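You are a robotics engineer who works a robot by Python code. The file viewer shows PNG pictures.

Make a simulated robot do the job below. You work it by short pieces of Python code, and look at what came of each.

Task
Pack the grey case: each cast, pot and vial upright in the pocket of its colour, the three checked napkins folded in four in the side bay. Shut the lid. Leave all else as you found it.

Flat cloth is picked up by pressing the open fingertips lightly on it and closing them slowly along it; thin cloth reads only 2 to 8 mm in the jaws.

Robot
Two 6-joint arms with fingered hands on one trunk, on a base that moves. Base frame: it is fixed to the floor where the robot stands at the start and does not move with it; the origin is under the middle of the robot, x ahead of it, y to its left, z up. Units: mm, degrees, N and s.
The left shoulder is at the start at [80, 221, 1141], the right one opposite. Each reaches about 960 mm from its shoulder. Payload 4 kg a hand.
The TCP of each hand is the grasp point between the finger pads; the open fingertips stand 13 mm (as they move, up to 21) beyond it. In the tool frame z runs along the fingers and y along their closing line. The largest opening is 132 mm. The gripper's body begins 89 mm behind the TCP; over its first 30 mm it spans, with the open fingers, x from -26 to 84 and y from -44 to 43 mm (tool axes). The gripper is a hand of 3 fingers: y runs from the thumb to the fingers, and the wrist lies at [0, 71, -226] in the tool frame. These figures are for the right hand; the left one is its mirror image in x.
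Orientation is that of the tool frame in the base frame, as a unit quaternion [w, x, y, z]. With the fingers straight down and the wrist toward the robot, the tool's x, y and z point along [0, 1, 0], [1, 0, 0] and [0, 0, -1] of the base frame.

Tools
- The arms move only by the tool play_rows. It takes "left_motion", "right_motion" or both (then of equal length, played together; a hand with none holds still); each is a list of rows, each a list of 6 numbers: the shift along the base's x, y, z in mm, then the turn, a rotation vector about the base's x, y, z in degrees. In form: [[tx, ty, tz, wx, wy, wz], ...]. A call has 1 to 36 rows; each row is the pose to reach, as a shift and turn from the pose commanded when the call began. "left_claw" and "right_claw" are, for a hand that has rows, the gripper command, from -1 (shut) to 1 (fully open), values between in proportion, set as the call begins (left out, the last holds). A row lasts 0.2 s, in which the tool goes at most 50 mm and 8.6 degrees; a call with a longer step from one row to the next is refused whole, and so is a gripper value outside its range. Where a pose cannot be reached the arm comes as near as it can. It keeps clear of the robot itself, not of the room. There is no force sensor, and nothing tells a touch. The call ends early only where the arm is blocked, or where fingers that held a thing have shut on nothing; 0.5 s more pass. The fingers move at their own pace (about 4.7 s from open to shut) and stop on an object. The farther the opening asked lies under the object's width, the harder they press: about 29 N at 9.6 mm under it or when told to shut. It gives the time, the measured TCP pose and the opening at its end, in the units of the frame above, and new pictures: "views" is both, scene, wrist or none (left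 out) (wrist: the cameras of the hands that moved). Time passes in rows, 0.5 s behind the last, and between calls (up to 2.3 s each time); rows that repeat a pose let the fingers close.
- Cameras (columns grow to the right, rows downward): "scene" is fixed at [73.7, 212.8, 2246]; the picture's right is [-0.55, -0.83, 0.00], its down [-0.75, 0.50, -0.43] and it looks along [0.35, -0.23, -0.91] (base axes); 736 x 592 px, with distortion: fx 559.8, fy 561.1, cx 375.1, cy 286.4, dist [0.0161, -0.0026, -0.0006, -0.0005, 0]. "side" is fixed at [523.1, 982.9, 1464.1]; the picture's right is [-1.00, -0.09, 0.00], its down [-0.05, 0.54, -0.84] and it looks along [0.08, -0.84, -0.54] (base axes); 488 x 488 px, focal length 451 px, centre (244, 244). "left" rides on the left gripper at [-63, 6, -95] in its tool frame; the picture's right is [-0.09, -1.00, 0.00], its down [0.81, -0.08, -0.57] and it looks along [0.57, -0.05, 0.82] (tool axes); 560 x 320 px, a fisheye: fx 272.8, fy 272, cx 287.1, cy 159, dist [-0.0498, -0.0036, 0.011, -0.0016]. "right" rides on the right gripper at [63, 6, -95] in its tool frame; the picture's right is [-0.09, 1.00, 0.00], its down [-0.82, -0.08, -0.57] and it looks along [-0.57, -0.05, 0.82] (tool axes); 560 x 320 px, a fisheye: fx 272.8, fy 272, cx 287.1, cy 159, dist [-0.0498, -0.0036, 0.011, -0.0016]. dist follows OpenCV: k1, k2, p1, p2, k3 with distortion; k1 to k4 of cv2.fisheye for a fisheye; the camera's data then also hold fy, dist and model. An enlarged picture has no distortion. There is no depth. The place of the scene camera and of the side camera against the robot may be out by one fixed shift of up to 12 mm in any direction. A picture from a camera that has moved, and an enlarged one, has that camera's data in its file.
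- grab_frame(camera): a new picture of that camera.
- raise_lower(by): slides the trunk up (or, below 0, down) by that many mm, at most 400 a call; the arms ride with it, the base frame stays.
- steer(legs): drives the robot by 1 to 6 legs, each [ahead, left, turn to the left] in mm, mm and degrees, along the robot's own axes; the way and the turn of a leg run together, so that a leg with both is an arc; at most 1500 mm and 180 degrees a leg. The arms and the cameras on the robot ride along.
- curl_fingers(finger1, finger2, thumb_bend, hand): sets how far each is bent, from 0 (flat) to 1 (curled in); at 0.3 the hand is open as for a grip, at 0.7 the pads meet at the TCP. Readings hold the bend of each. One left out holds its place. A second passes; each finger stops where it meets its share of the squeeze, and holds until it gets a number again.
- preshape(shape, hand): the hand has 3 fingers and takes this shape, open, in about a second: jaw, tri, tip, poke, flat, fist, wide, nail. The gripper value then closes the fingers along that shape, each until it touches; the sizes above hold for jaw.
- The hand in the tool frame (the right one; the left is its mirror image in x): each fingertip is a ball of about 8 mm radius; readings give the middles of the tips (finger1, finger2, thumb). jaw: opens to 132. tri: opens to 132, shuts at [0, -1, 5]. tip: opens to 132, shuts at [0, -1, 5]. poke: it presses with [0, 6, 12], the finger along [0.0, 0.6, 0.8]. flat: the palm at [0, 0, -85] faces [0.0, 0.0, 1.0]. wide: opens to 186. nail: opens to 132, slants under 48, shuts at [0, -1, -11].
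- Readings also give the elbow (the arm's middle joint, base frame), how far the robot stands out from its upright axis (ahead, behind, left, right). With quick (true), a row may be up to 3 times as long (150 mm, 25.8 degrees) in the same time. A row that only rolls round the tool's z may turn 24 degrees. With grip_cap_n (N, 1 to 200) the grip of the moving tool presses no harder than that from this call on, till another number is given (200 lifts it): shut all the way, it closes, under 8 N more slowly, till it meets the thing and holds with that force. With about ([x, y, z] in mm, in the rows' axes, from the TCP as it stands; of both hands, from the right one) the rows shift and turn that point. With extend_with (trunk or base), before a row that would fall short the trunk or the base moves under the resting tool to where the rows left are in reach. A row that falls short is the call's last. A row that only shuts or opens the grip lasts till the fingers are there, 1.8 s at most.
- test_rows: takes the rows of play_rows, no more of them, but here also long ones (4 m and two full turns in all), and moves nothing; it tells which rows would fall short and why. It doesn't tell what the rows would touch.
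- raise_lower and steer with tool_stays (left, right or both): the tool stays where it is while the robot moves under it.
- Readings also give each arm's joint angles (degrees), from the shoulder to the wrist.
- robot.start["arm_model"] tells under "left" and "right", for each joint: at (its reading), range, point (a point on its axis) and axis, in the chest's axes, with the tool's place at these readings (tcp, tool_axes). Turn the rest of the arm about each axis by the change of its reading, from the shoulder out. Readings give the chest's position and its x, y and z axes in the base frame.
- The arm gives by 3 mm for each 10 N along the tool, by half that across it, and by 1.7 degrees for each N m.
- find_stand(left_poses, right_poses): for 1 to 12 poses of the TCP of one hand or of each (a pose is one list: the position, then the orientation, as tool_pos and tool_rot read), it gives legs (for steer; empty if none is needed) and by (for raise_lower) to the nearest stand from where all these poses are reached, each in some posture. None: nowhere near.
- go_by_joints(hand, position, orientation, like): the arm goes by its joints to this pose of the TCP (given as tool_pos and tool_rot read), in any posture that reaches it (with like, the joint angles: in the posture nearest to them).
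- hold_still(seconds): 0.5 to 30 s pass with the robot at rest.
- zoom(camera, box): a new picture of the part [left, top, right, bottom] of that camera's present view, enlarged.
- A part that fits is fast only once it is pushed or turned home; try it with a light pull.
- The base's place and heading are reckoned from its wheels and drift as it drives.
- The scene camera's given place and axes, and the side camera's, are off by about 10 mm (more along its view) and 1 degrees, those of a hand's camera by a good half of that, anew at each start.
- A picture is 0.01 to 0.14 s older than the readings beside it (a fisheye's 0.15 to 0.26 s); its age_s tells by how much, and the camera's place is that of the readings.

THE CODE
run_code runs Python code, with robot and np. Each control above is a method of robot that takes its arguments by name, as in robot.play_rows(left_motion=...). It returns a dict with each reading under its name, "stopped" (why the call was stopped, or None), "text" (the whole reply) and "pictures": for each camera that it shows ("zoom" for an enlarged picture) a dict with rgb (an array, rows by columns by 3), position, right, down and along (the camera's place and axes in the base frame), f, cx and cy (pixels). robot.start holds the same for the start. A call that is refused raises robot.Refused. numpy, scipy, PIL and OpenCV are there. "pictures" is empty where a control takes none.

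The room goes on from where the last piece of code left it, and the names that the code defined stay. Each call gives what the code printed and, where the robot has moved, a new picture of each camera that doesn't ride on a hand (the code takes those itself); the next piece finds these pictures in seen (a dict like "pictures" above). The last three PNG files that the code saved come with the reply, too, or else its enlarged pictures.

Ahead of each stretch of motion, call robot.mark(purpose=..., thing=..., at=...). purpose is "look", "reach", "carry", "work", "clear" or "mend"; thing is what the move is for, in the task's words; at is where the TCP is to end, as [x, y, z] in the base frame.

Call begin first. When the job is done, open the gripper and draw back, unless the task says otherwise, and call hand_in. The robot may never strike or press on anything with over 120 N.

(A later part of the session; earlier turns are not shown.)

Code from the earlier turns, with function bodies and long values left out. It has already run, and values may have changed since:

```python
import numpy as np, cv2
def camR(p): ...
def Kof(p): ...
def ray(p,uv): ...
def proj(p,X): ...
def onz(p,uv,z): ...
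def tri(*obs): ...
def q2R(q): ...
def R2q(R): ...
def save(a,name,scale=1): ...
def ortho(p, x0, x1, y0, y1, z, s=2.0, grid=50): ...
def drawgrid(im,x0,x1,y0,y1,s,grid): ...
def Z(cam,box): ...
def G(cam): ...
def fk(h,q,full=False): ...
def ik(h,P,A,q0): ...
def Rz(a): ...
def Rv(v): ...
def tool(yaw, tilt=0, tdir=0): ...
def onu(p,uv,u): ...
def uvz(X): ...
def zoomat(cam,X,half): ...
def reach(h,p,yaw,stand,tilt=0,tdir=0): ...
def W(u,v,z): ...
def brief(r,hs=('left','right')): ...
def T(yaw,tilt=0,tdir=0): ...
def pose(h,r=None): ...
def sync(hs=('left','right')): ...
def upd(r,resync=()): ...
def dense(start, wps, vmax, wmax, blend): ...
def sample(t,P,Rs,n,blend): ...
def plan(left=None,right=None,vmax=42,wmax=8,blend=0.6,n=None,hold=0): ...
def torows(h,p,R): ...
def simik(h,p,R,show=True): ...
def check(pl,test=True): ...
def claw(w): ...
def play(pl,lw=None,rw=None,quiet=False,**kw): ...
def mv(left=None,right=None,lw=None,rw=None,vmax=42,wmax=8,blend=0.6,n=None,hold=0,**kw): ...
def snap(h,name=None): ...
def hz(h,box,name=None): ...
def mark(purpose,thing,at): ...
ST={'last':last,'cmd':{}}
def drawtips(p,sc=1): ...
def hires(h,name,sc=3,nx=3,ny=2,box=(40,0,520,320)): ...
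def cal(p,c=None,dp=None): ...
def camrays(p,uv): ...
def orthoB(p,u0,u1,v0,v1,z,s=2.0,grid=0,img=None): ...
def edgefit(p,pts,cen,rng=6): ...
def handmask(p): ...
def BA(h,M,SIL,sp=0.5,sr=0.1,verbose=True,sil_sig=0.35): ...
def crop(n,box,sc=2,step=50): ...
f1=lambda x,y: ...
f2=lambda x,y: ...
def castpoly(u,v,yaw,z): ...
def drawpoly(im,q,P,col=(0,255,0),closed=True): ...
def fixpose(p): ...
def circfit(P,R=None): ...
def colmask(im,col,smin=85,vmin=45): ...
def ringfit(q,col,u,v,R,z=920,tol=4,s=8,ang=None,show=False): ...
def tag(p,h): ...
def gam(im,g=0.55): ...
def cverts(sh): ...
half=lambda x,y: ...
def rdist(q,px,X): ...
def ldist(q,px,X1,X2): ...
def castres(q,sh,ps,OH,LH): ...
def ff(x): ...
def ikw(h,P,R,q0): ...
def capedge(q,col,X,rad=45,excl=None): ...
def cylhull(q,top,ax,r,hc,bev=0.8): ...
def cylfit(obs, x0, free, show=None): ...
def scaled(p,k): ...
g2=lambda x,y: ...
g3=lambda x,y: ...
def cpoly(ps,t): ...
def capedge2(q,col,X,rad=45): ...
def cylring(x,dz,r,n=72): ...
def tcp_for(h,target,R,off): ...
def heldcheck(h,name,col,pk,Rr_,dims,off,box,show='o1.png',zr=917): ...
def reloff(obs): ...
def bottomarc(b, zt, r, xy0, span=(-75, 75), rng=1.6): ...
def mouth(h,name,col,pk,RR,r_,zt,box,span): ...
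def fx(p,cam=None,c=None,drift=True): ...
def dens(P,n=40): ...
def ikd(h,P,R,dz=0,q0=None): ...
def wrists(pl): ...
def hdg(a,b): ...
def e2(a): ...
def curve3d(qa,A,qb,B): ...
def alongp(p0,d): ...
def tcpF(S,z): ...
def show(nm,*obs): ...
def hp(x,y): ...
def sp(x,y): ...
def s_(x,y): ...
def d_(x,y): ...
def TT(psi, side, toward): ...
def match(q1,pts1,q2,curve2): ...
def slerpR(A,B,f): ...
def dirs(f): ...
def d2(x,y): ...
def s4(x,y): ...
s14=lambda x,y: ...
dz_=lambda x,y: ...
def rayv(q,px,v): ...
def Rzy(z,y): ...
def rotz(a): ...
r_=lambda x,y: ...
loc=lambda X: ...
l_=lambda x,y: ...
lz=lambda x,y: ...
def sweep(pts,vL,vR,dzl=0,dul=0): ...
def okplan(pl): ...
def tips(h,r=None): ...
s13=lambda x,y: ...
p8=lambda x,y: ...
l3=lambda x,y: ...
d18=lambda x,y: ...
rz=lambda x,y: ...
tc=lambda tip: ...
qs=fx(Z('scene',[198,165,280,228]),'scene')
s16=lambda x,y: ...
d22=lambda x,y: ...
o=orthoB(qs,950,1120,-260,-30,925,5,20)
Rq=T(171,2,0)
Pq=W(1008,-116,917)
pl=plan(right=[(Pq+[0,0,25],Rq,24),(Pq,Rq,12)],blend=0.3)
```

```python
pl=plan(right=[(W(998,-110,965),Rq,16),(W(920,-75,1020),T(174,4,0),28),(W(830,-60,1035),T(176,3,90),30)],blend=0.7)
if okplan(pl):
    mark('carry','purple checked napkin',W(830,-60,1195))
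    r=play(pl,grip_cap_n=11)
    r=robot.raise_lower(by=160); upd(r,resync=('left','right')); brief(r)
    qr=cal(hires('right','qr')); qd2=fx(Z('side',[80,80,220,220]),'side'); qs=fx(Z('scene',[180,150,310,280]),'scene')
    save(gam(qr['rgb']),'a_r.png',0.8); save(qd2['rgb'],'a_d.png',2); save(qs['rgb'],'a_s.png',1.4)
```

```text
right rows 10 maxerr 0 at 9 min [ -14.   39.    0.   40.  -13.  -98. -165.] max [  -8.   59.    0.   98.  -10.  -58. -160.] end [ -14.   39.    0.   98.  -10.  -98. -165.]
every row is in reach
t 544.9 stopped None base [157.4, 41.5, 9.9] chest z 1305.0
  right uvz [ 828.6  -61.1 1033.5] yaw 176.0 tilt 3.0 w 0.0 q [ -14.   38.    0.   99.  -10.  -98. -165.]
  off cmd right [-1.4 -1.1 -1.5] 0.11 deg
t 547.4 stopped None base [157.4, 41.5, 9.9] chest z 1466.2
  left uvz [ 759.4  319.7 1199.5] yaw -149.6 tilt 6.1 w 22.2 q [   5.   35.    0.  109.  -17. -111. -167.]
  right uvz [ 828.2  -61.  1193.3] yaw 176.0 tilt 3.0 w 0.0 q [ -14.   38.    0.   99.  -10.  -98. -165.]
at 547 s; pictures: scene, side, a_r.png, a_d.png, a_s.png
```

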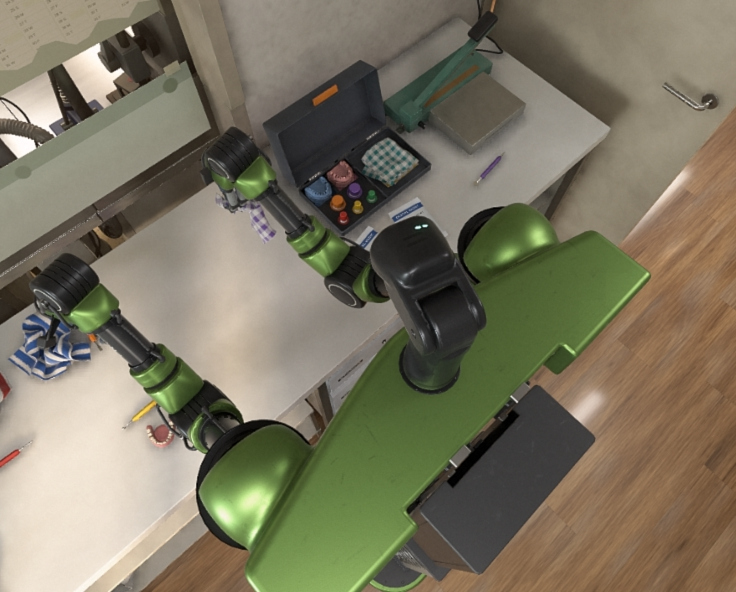

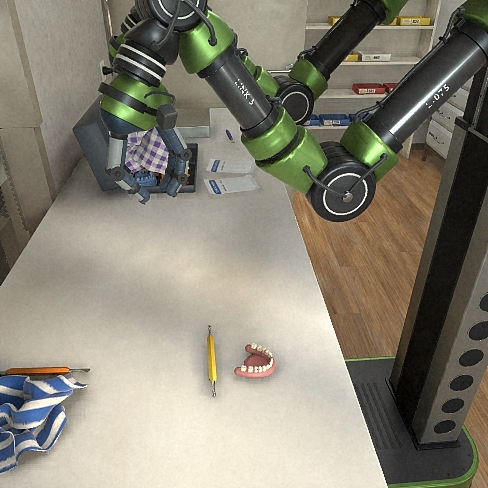

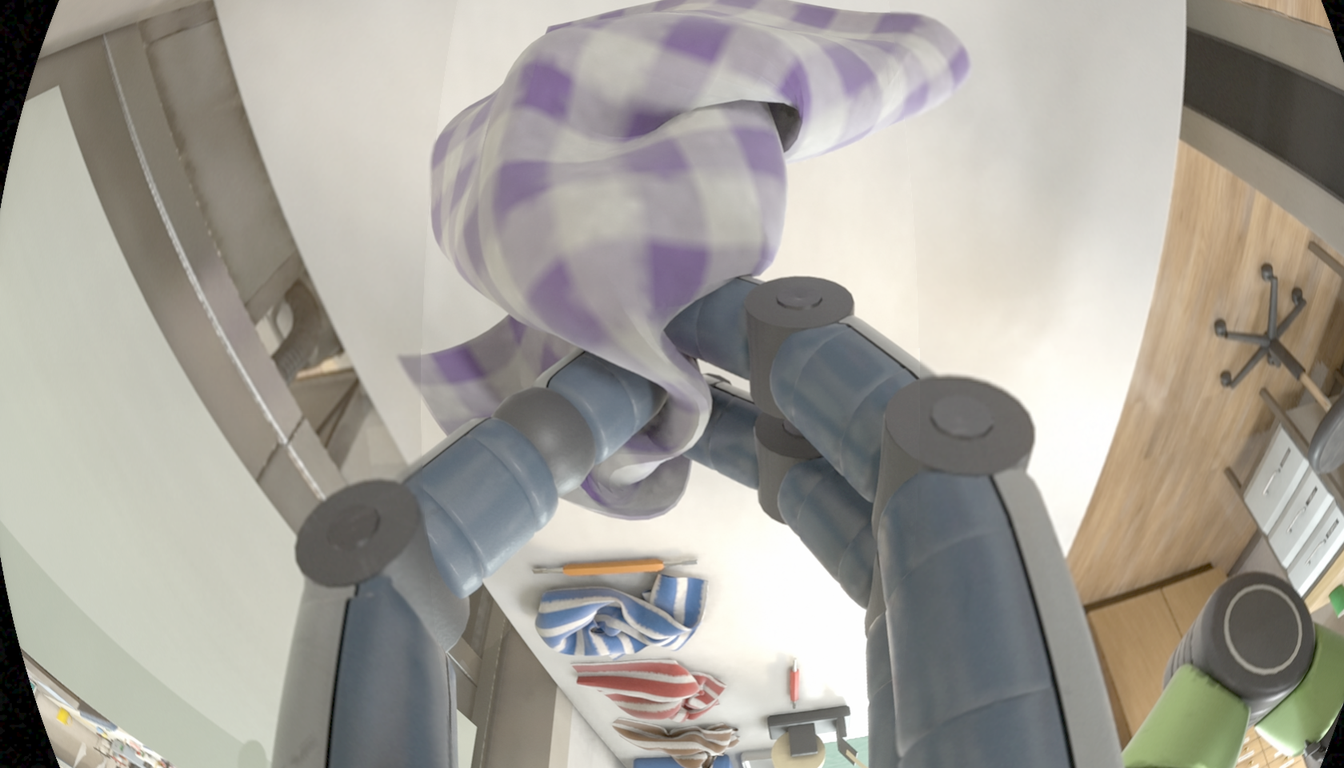

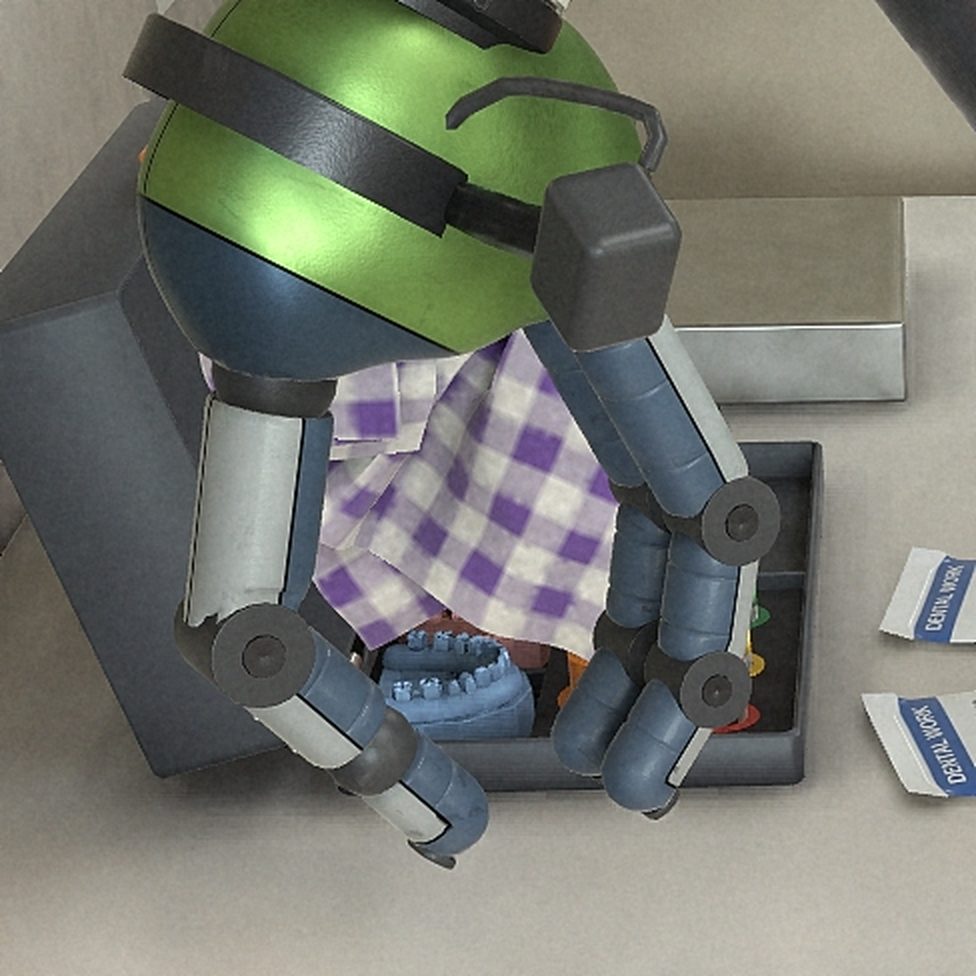

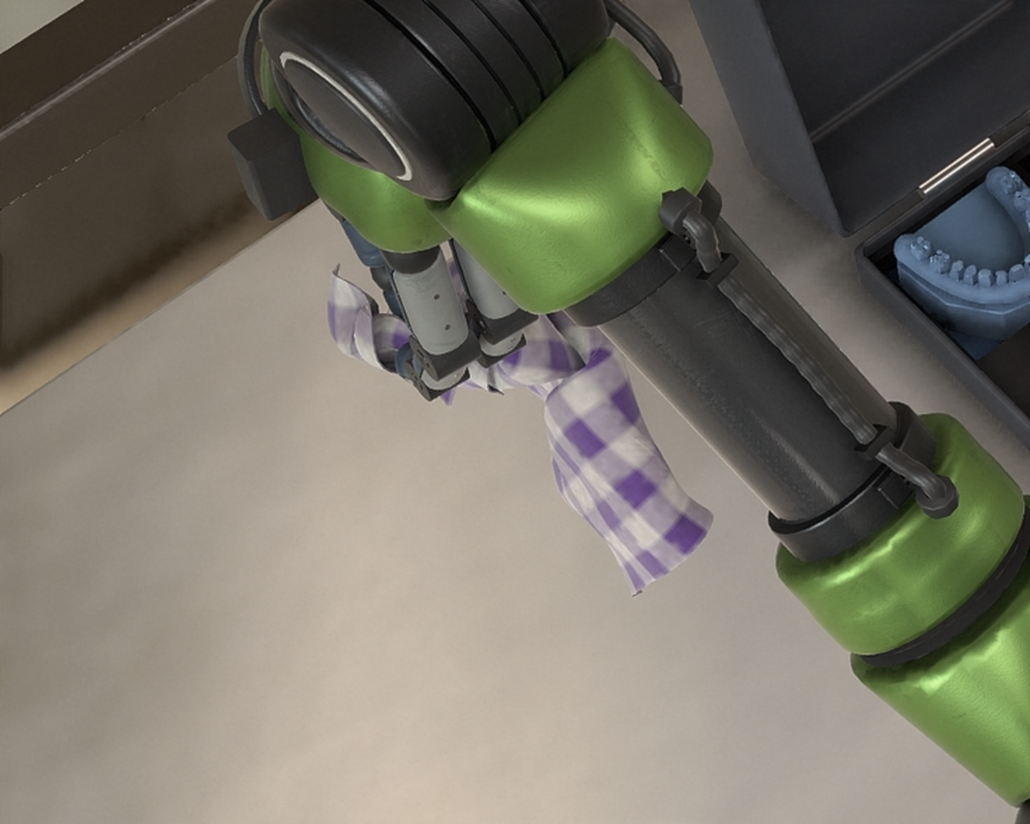

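```python
RlookL=T(-172,76,-84); PlookL=W(815,125,1100)
pl=plan(left=[(W(785,230,1140),slerpR(ST['cmd']['left'][1],RlookL,0.6)),(PlookL,RlookL)],hold=1)
if okplan(pl):
    mark('reach','purple checked napkin',W(850,-30,1130))
    r=play(pl,lw=32)
    ql=cal(hires('left','ql')); qr=cal(hires('right','qr')); qd2=fx(Z('side',[95,90,195,190]),'side'); qs=fx(Z('scene',[200,175,290,250]),'scene')
    save(ql['rgb'][0:960,300:1380],'a_l.png',1.0); save(qd2['rgb'],'a_d.png',2); save(qs['rgb'],'a_s.png',1.4)
```

```text
left rows 12 maxerr 0 at 7 min [   7.   17.    0.   86.   -9. -110. -165.] max [  15.   33.    0.  110.   68.  -59. -151.] end [  11.   17.    0.   86.   68.  -59. -165.]
every row is in reach
t 550.1 stopped None base [157.4, 41.5, 9.9] chest z 1465.9
  left uvz [ 815.7  125.  1100.9] yaw -173.1 tilt 75.9 w 33.4 q [  11.   16.    0.   87.   67.  -59. -164.]
  off cmd left [0.7 0.  0.9] 0.39 deg
at 550 s; pictures: scene, side, a_l.png, a_d.png, a_s.png
```

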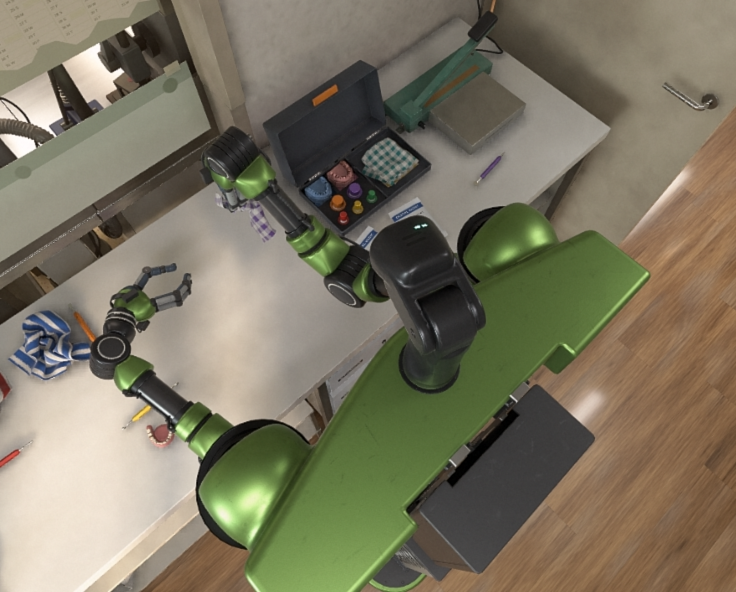

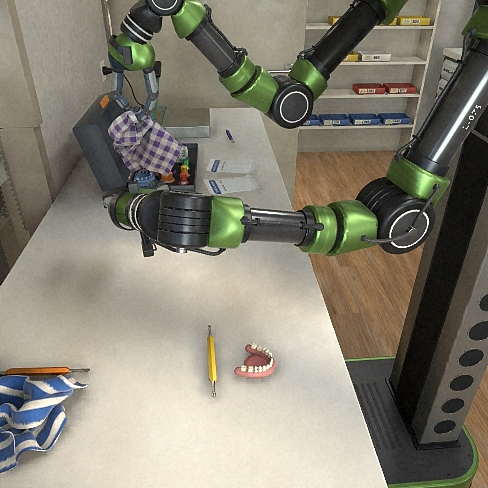

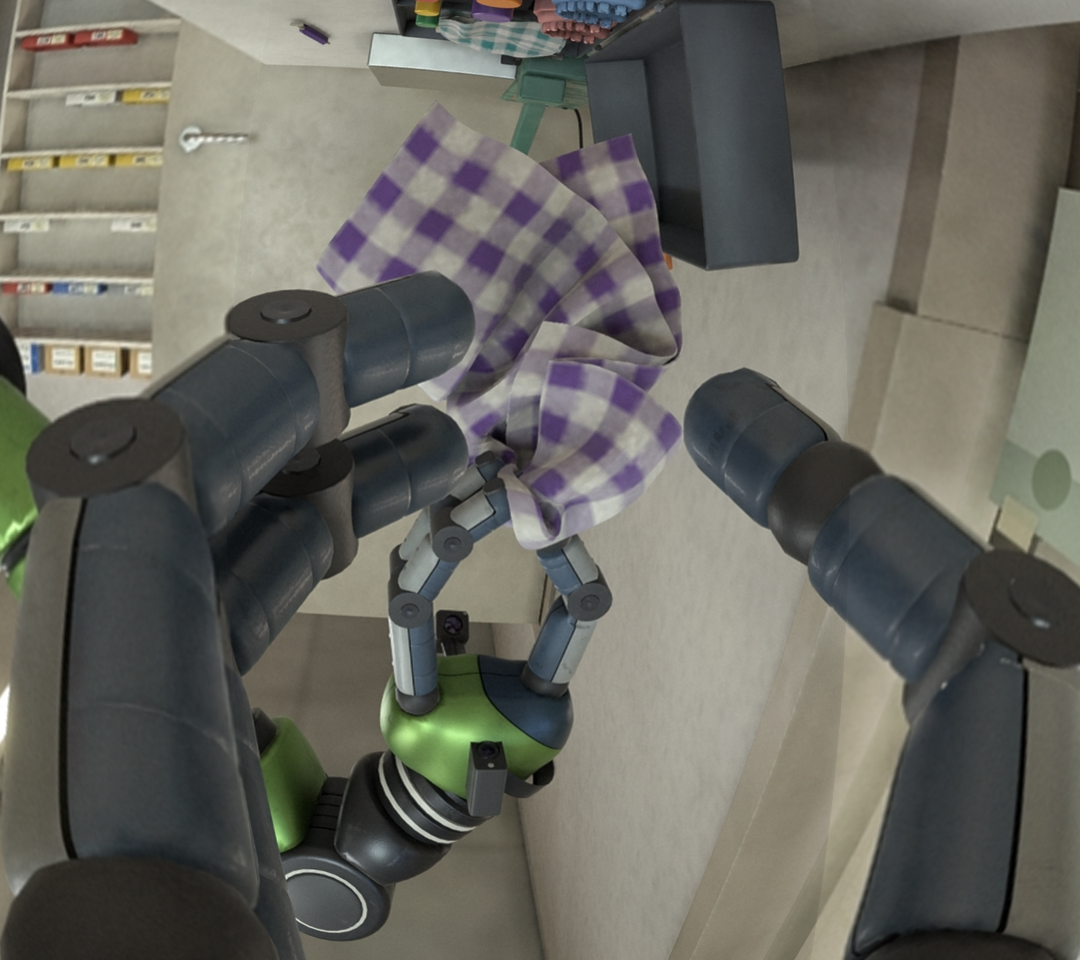

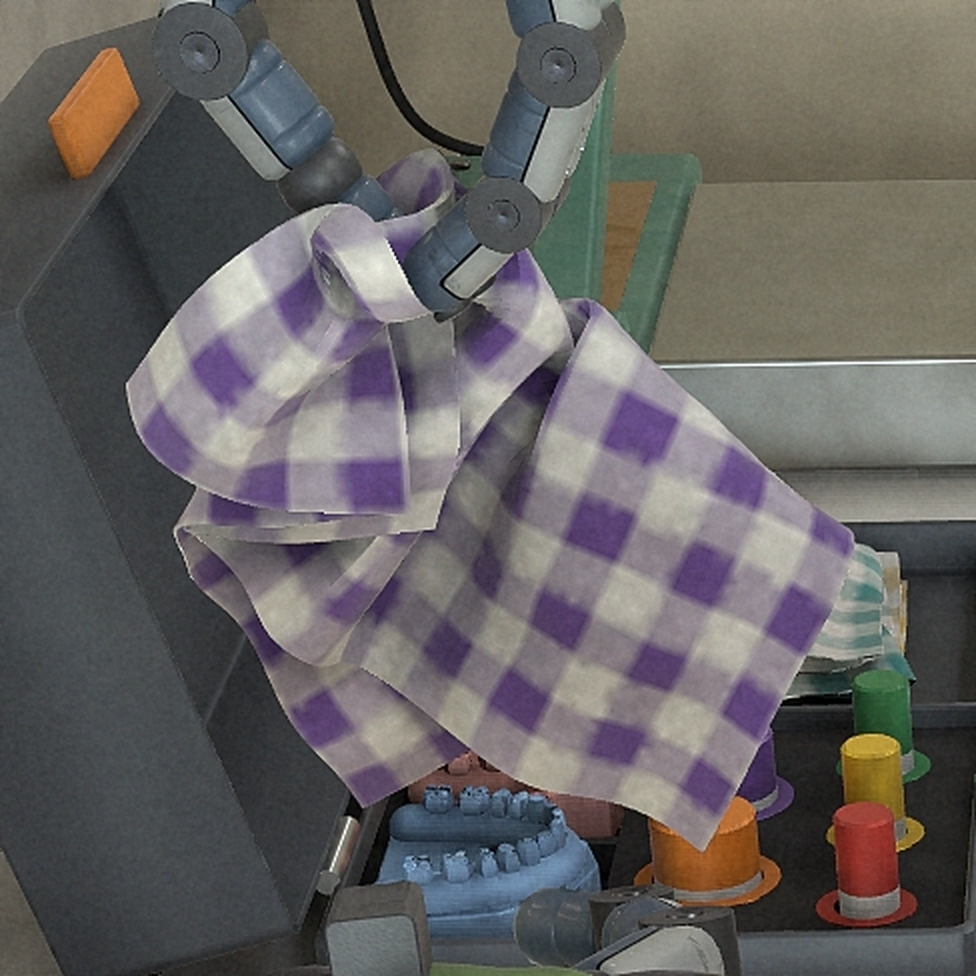

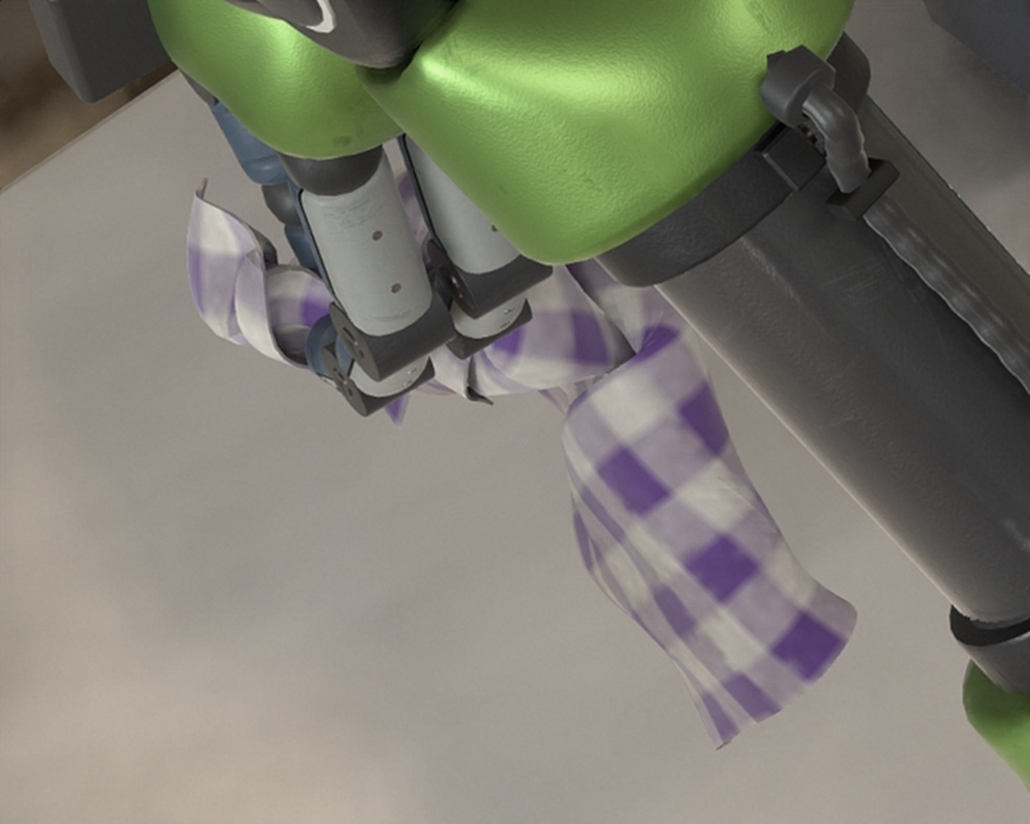

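```python
def t2(n,a,b,c=None):
    o=[(ql,l_(*a)),(qd2,d_(*b))]+([(qs,s14(*c))] if c else [])
    X,res=tri(*o); print(n,np.round(uvz(X),1),np.round(res,1)); return uvz(X)
P2=t2('P2',(437,100),(703,850),(720,748))
t2('P2 dark1',(421,143),(708,785)); t2('P2 dark3',(384,192),(752,703)); t2('P2 dark5',(346,243),(797,617)); t2('fold',(317,268),(853,545))
t2('P2 d(1,2)',(470,176),(615,738)); t2('P2 d(1,4)',(520,205),(518,700)); t2('P2 d(3,2)',(433,222),(657,667)); t2('P2 d(3,4)',(485,257),(560,620))
D=t2('D',(632,133),(362,806)); t2('Dsq',(622,148),(372,785)); t2('D2a',(640,197),(322,718)); t2('D2b',(567,165),(455,745))
t2('P1',(680,430),(126,388),(203,178)); t2('W',(545,322),(437,528)); t2('darkfold',(550,362),(410,513))
```

```text
P2 [ 784.5  -85.3 1038.9] [2.5 1.5 1.4]
P2 dark1 [ 781.7  -84.8 1056.7] [1.5 1.5]
P2 dark3 [ 769.7  -84.  1077.3] [1.7 1.7]
P2 dark5 [ 757.3  -82.6 1098.6] [1.5 1.5]
fold [ 744.4  -95.9 1111. ] [2. 2.]
P2 d(1,2) [ 802.5  -86.8 1068.2] [1.4 1.4]
P2 d(1,4) [ 823.8  -87.8 1077.8] [1.2 1.2]
P2 d(3,2) [ 790.4  -81.4 1087.7] [1.4 1.4]
P2 d(3,4) [ 811.8  -81.5 1099.6] [1.8 1.8]
D [ 869.4 -115.6 1040.2] [2.2 2.2]
Dsq [ 865.  -110.3 1047.9] [2. 2.]
D2a [ 873.6 -102.5 1068.3] [2.5 2.5]
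D2b [ 843.  -107.7 1058.8] [1.3 1.3]
P1 [ 897.1  -64.1 1159.6] [2.3 2.7 1. ]
W [ 837.5  -79.2 1122.8] [2.6 2.6]
darkfold [ 838.8  -57.9 1134. ] [1.9 1.9]
at 550 s; pictures: none, as the robot has not moved
```

```python
PR0,RR0=pose('right')
A=rotz(-15); PhR=W(835,50,1238); RhR=A@RR0
P2n=PhR+A@(W(*P2)-PR0); a_=A@W(0.87,0,0.5); b_=A@W(-0.5,0,0.87)
Pg=P2n+18*a_+21*b_
def Rhead(hd,el,roll=0):
    z=(np.cos(np.radians(hd))*np.cos(np.radians(el)),np.sin(np.radians(hd))*np.cos(np.radians(el)),np.sin(np.radians(el)))
    return Rzy(z,(np.sin(np.radians(hd)),-np.cos(np.radians(hd)),np.tan(np.radians(roll))))
Rg=Rhead(-15,20); pre=Pg-75*Rg[:,2]
print(uvz(P2n),uvz(Pg),uvz(pre))
pl=plan(left=[(W(750,150,1075),Rhead(-55,-30)),(W(715,115,1065),Rhead(-25,-25)),(pre,Rg)],right=[(PhR,RhR)],blend=0.9,hold=2)
ok=okplan(pl); print(wrists(pl)); print(np.round(uvz(pl['left'][0])[::2]))
```

```text
[ 785.9   38.  1082.7] [ 790.9   36.6 1110. ] [ 722.8   54.9 1084.3]
left rows 16 maxerr 0 at 3 min [ -38.  -17.    0.   90. -110.  -68. -157.] max [ 10.  11.   0. 123.  58. -42.  28.] end [ -38.   -8.    0.   90. -110.  -68.   28.]
right rows 16 maxerr 0 at 12 min [ -27.   39.    0.   86.  -26. -102. -163.] max [ -15.   49.    0.   98.  -11.  -98. -146.] end [ -27.   49.    0.   86.  -26. -102. -146.]
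every row is in reach
[467. 452. 439. 428. 418. 412. 409. 414. 428. 447. 468. 489. 509. 529. 529. 529.]
[[ 799.  131. 1094.]
 [ 769.  142. 1082.]
 [ 743.  141. 1073.]
 [ 725.  125. 1068.]
 [ 717.  106. 1068.]
 [ 719.   85. 1075.]
 [ 721.   65. 1081.]
 [ 723.   55. 1084.]]
at 550 s; pictures: scene, side
```

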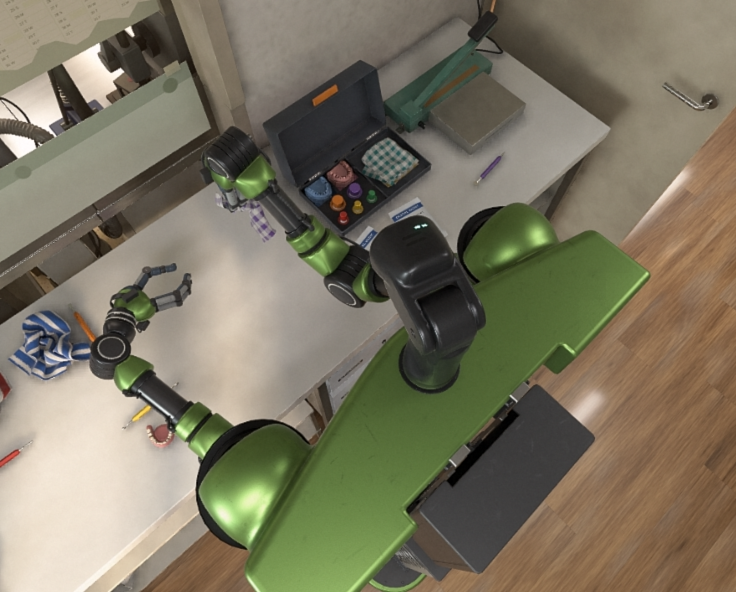

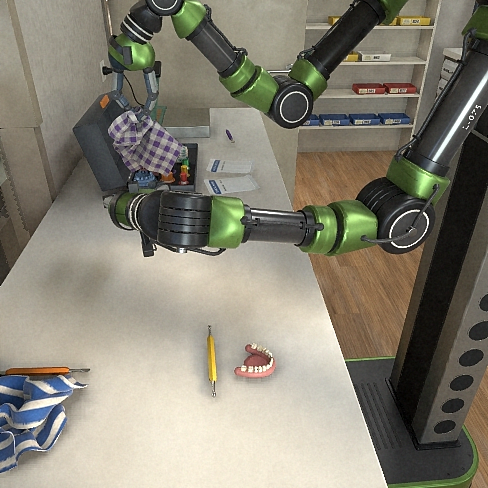

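```python
mark('reach','purple checked napkin',Pg)
pl=plan(left=[(W(750,150,1075),Rhead(-55,-30)),(W(715,115,1065),Rhead(-25,-25)),(pre,Rg)],right=[(PhR,RhR)],blend=0.9,n=17,hold=3)
r=play(pl)
ql=cal(hires('left','ql')); qr=cal(hires('right','qr')); qd2=fx(Z('side',[90,100,210,220]),'side'); qs=fx(Z('scene',[160,200,270,290]),'scene')
save(gam(ql['rgb'][0:960,300:1380]),'a_l.png',1.0); save(qd2['rgb'],'a_d.png',2); save(qs['rgb'],'a_s.png',1.4)
```

```text
t 554.9 stopped None base [157.4, 41.5, 9.9] chest z 1465.9
  left uvz [ 723.    54.4 1085.5] yaw -104.6 tilt 109.8 w 33.4 q [ -39.   -8.    0.   90. -109.  -68.   27.]
  right uvz [ 835.7   49.9 1238.5] yaw 161.0 tilt 3.1 w 0.0 q [ -26.   49.    0.   86.  -26. -102. -146.]
  off cmd left [ 0.3 -0.5  1.2] 0.54 deg
  off cmd right [ 0.7 -0.1  0.5] 0.08 deg
at 555 s; pictures: scene, side, a_l.png, a_d.png, a_s.png
```

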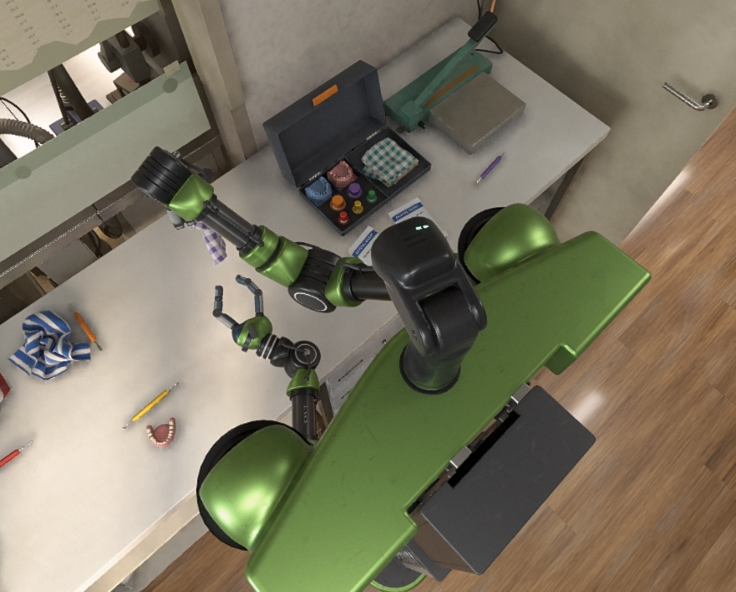

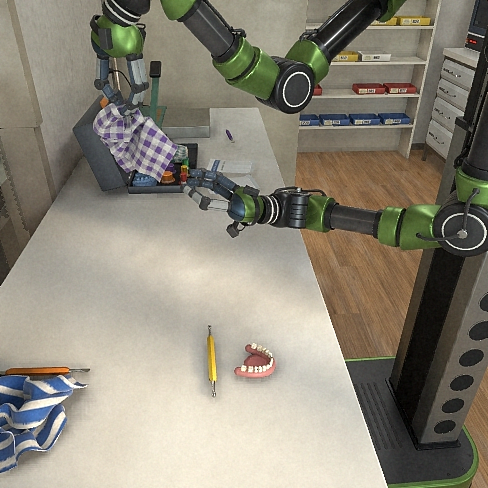

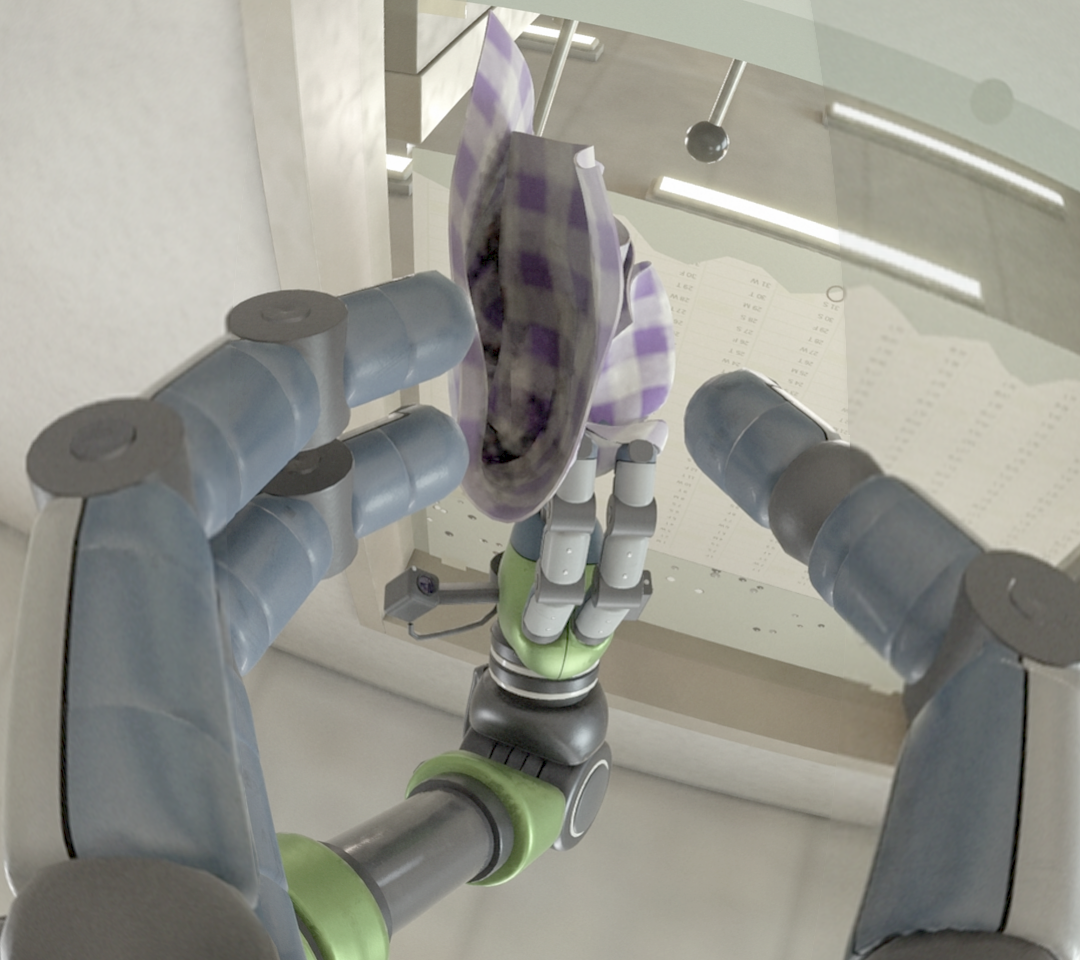

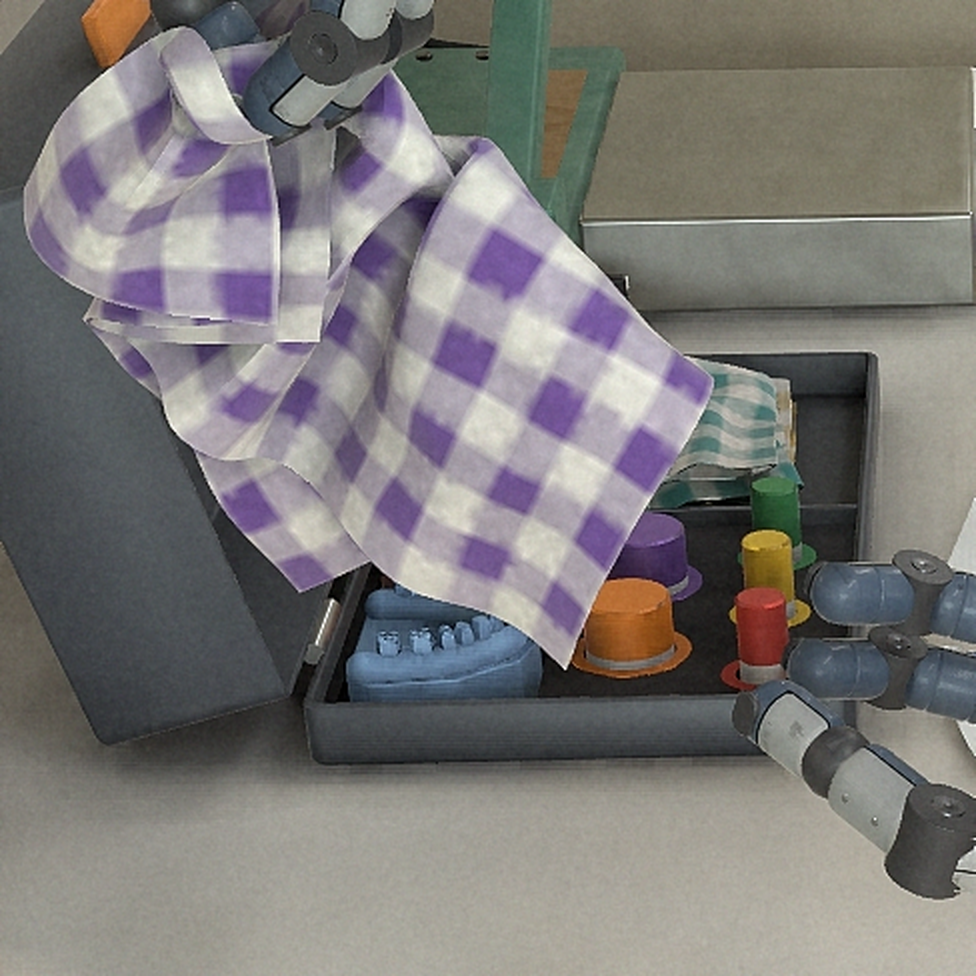

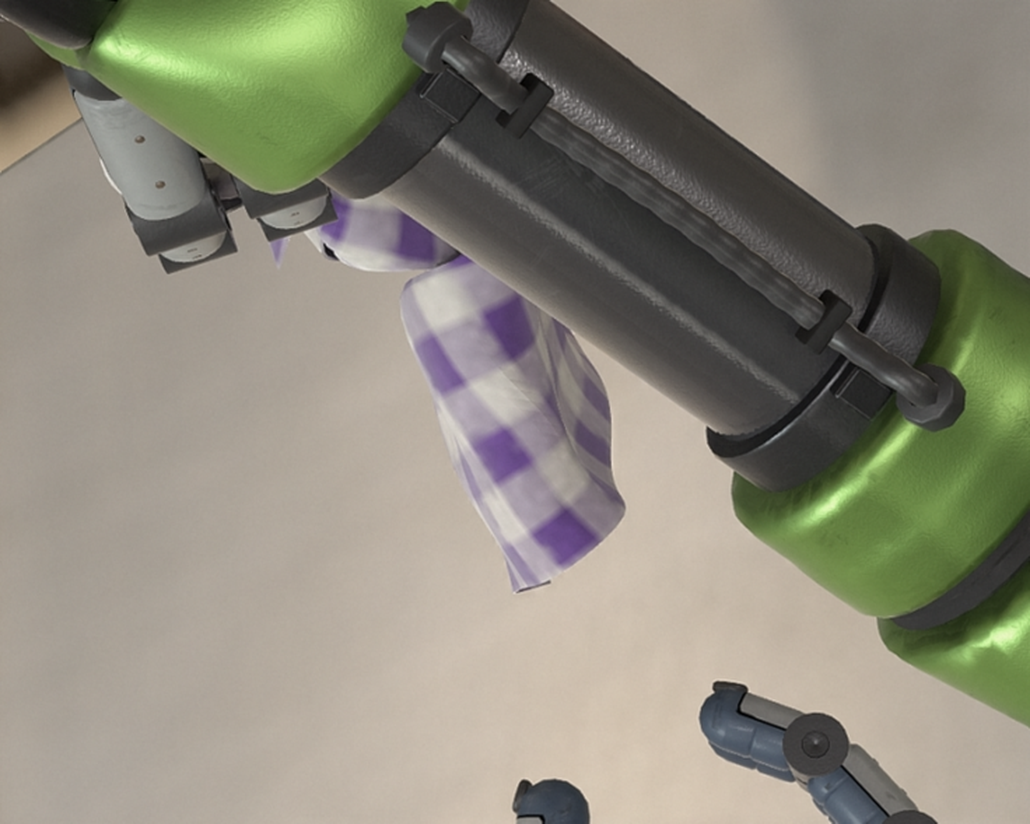

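```python
X=t2('P2',(574,160),(567,670)); loc=lambda X:np.round(Rg.T@(W(*X)-Pg),1); print(loc(X))
E=match(qd2,[d_(*p) for p in [(585,620),(612,565),(640,515),(665,475),(690,435)]],ql,[l_(*p) for p in [(574,160),(585,220),(597,280),(598,340),(588,410),(560,480),(515,520)]])
for e in E: print(loc(e))
X=t2('D',(492,10),(300,592)); print(loc(X))
X=t2('fold',(510,520),(713,375)); print(loc(X))
```

```text
P2 [ 786.1   35.2 1081.4] [0.4 0.4]
[-25.4   2.6 -13.7]
[ 779.7   42.2 1097.6] [0. 0.]
[ 771.1   48.6 1114.5] [0.1 0.1]
[ 762.8   50.7 1128.3] [0.1 0.1]
[ 756.    49.5 1137.9] [0.2 0.2]
[ 749.5   45.8 1146.4] [0.1 0.1]
[ -7.5  -2.5 -15.7]
[ 11.8  -6.4 -19.3]
[ 27.7  -6.3 -22.6]
[ 38.9  -3.4 -25.2]
[ 48.7   1.8 -27.3]
D [ 859.3  -10.5 1084. ] [1.1 1.1]
[-51.2  27.8  64.7]
fold [ 745.3   39.2 1157.6] [2.2 2.2]
[ 60.    9.3 -25.7]
at 555 s; pictures: none, as the robot has not moved
```

```python
Pg2=Pg+Rg@np.array([-3,-2,2.5])
r=mv(left=[(Pg2,Rg)],n=4,lw=26)
r=mv(left=[(Pg2,Rg)],n=1,hold=5,lw=0,grip_cap_n=15)
ql=cal(hires('left','ql')); qd2=fx(Z('side',[90,100,210,220]),'side')
save(gam(ql['rgb'][0:960,300:1380]),'a_l.png',1.0); save(qd2['rgb'],'a_d.png',2)
```

```text
t 556.4 stopped None base [157.4, 41.5, 9.9] chest z 1465.9
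  left uvz [ 795.    37.2 1108.9] yaw -104.6 tilt 109.8 w 25.3 q [ -34.    2.    0.   84. -109.  -63.   25.]
  off cmd left [ 0.4 -0.5  0.9] 0.50 deg
t 559.4 stopped None base [157.4, 41.5, 9.9] chest z 1465.9
  left uvz [ 794.6   37.4 1109.1] yaw -104.6 tilt 109.8 w 0.0 q [ -34.    2.    0.   84. -109.  -63.   25.]
  off cmd left [ 0.  -0.3  1.1] 0.54 deg
at 559 s; pictures: scene, side, a_l.png, a_d.png
```

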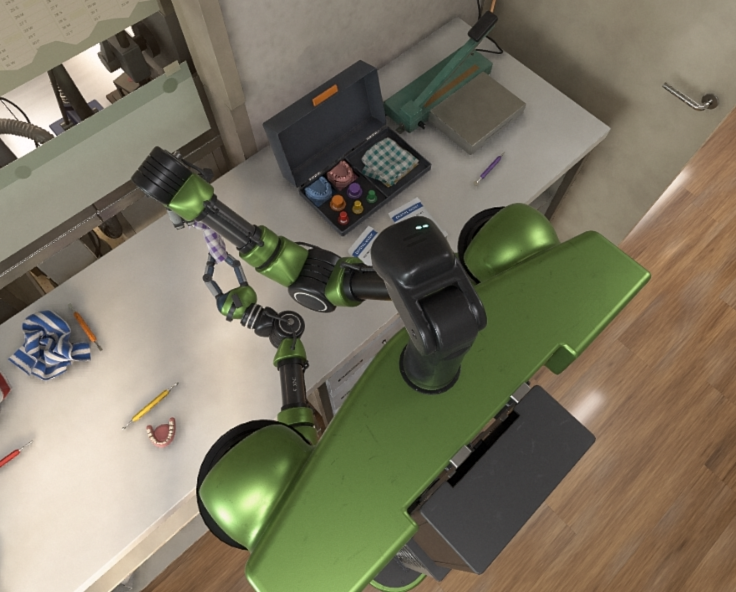

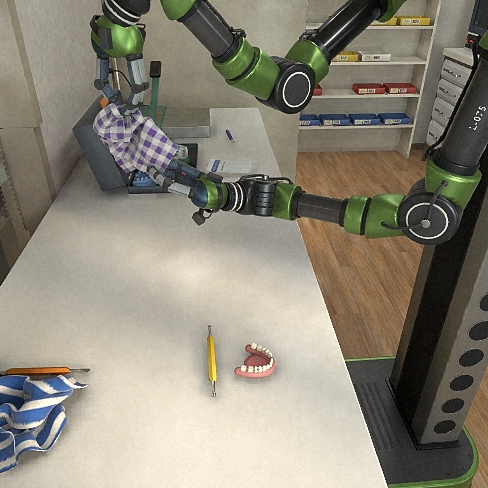

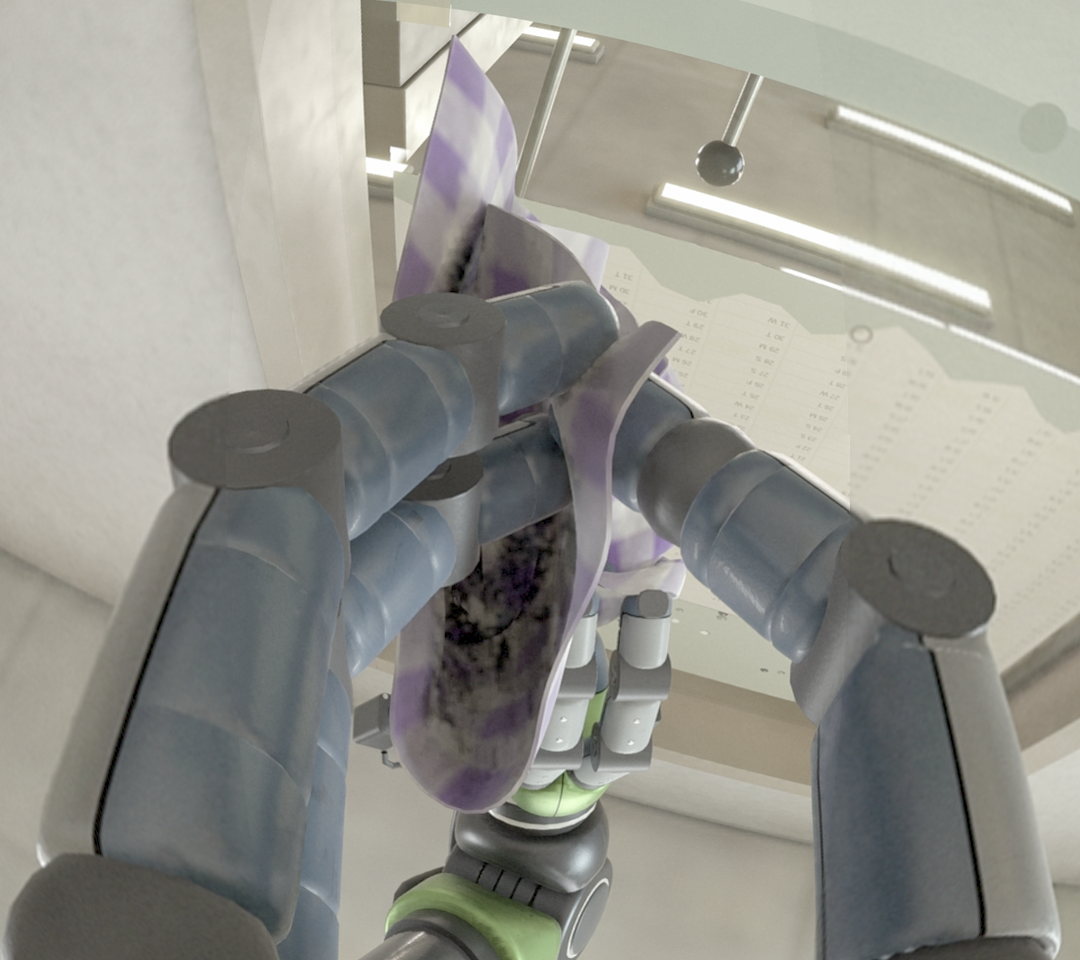

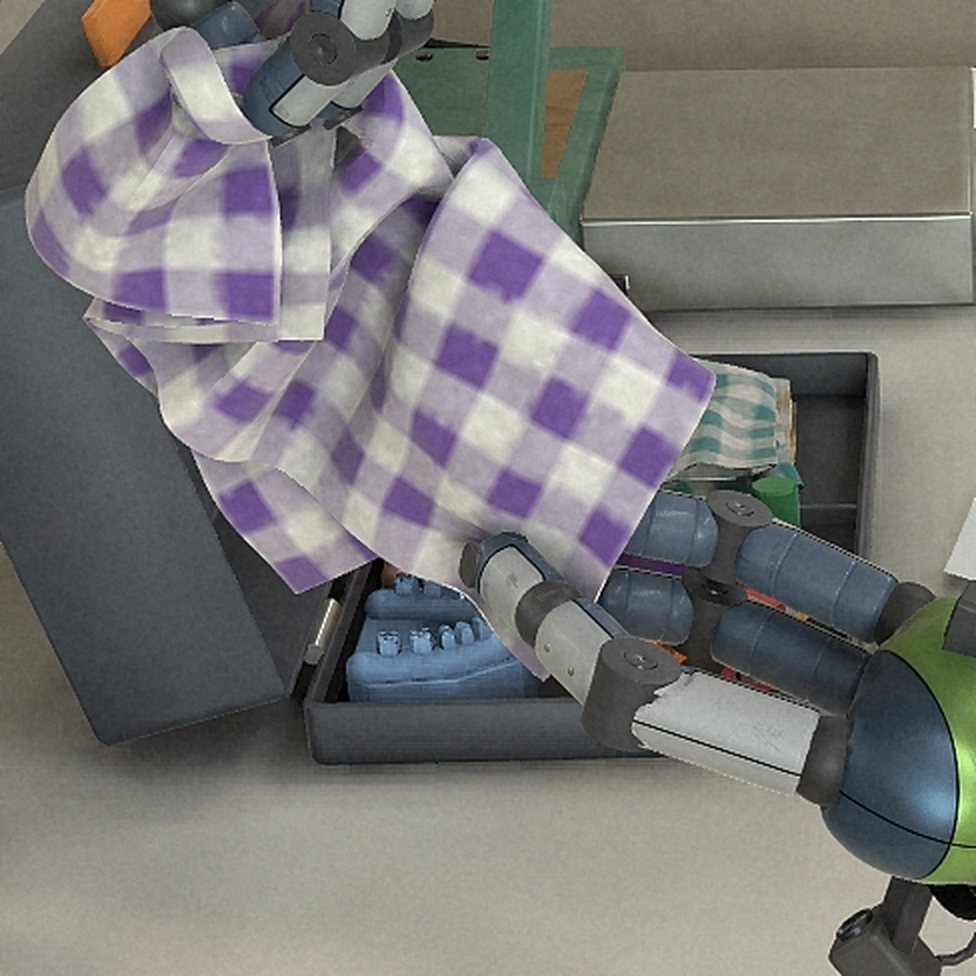

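```python
RhL=T(-106,11,0); PhL=W(875,-30,1228)
RL1=T(-106,40,-15); PL1=W(830,50,1200); RR1=T(172,20,90); PR1=W(855,-110,1185)
pl=plan(left=[(W(800,55,1150),slerpR(Rg,RL1,0.5)),(PL1,RL1)],right=[(W(850,-45,1225),slerpR(RhR,RR1,0.5)),(PR1,RR1)],blend=0.9,n=11)
print(wrists(pl),np.round(np.linalg.norm(pl['left'][0]-pl['right'][0],axis=1)))
if okplan(pl):
    mark('work','purple checked napkin',PL1)
    r=play(pl)
    qd2=fx(Z('side',[90,70,220,200]),'side'); qs=fx(Z('scene',[170,160,300,290]),'scene')
    save(qd2['rgb'],'a_d.png',1.8); save(qs['rgb'],'a_s.png',1.3)
```

```text
[447. 420. 393. 368. 344. 319. 293. 269. 249. 236. 230.] [127. 121. 118. 119. 123. 127. 129. 134. 141. 150. 163.]
left rows 11 maxerr 0 at 9 min [ -34.   -1.    0.   91. -101. -100.  -88.] max [-28.  29.   0. 115. -48. -58.  13.] end [ -28.   29.    0.  107.  -48. -100.  -88.]
right rows 11 maxerr 0 at 8 min [ -25.   38.    0.   87.  -24. -101. -159.] max [  -2.   48.    0.   96.    9.  -93. -147.] end [  -2.   38.    0.   95.    9.  -93. -159.]
every row is in reach
t 562.2 stopped None base [157.4, 41.5, 9.9] chest z 1465.9
  left uvz [ 830.3   47.2 1201.1] yaw -105.6 tilt 39.7 w 0.0 q [ -28.   29.    0.  107.  -49. -100.  -88.]
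  right uvz [ 856.1 -111.7 1185.4] yaw 172.8 tilt 20.2 w 0.0 q [  -2.   38.    0.   96.    9.  -93. -159.]
  off cmd left [ 0.3 -2.8  1.1] 0.40 deg
  off cmd right [ 1.1 -1.7  0.4] 0.35 deg
at 563 s; pictures: scene, side, a_d.png, a_s.png
```

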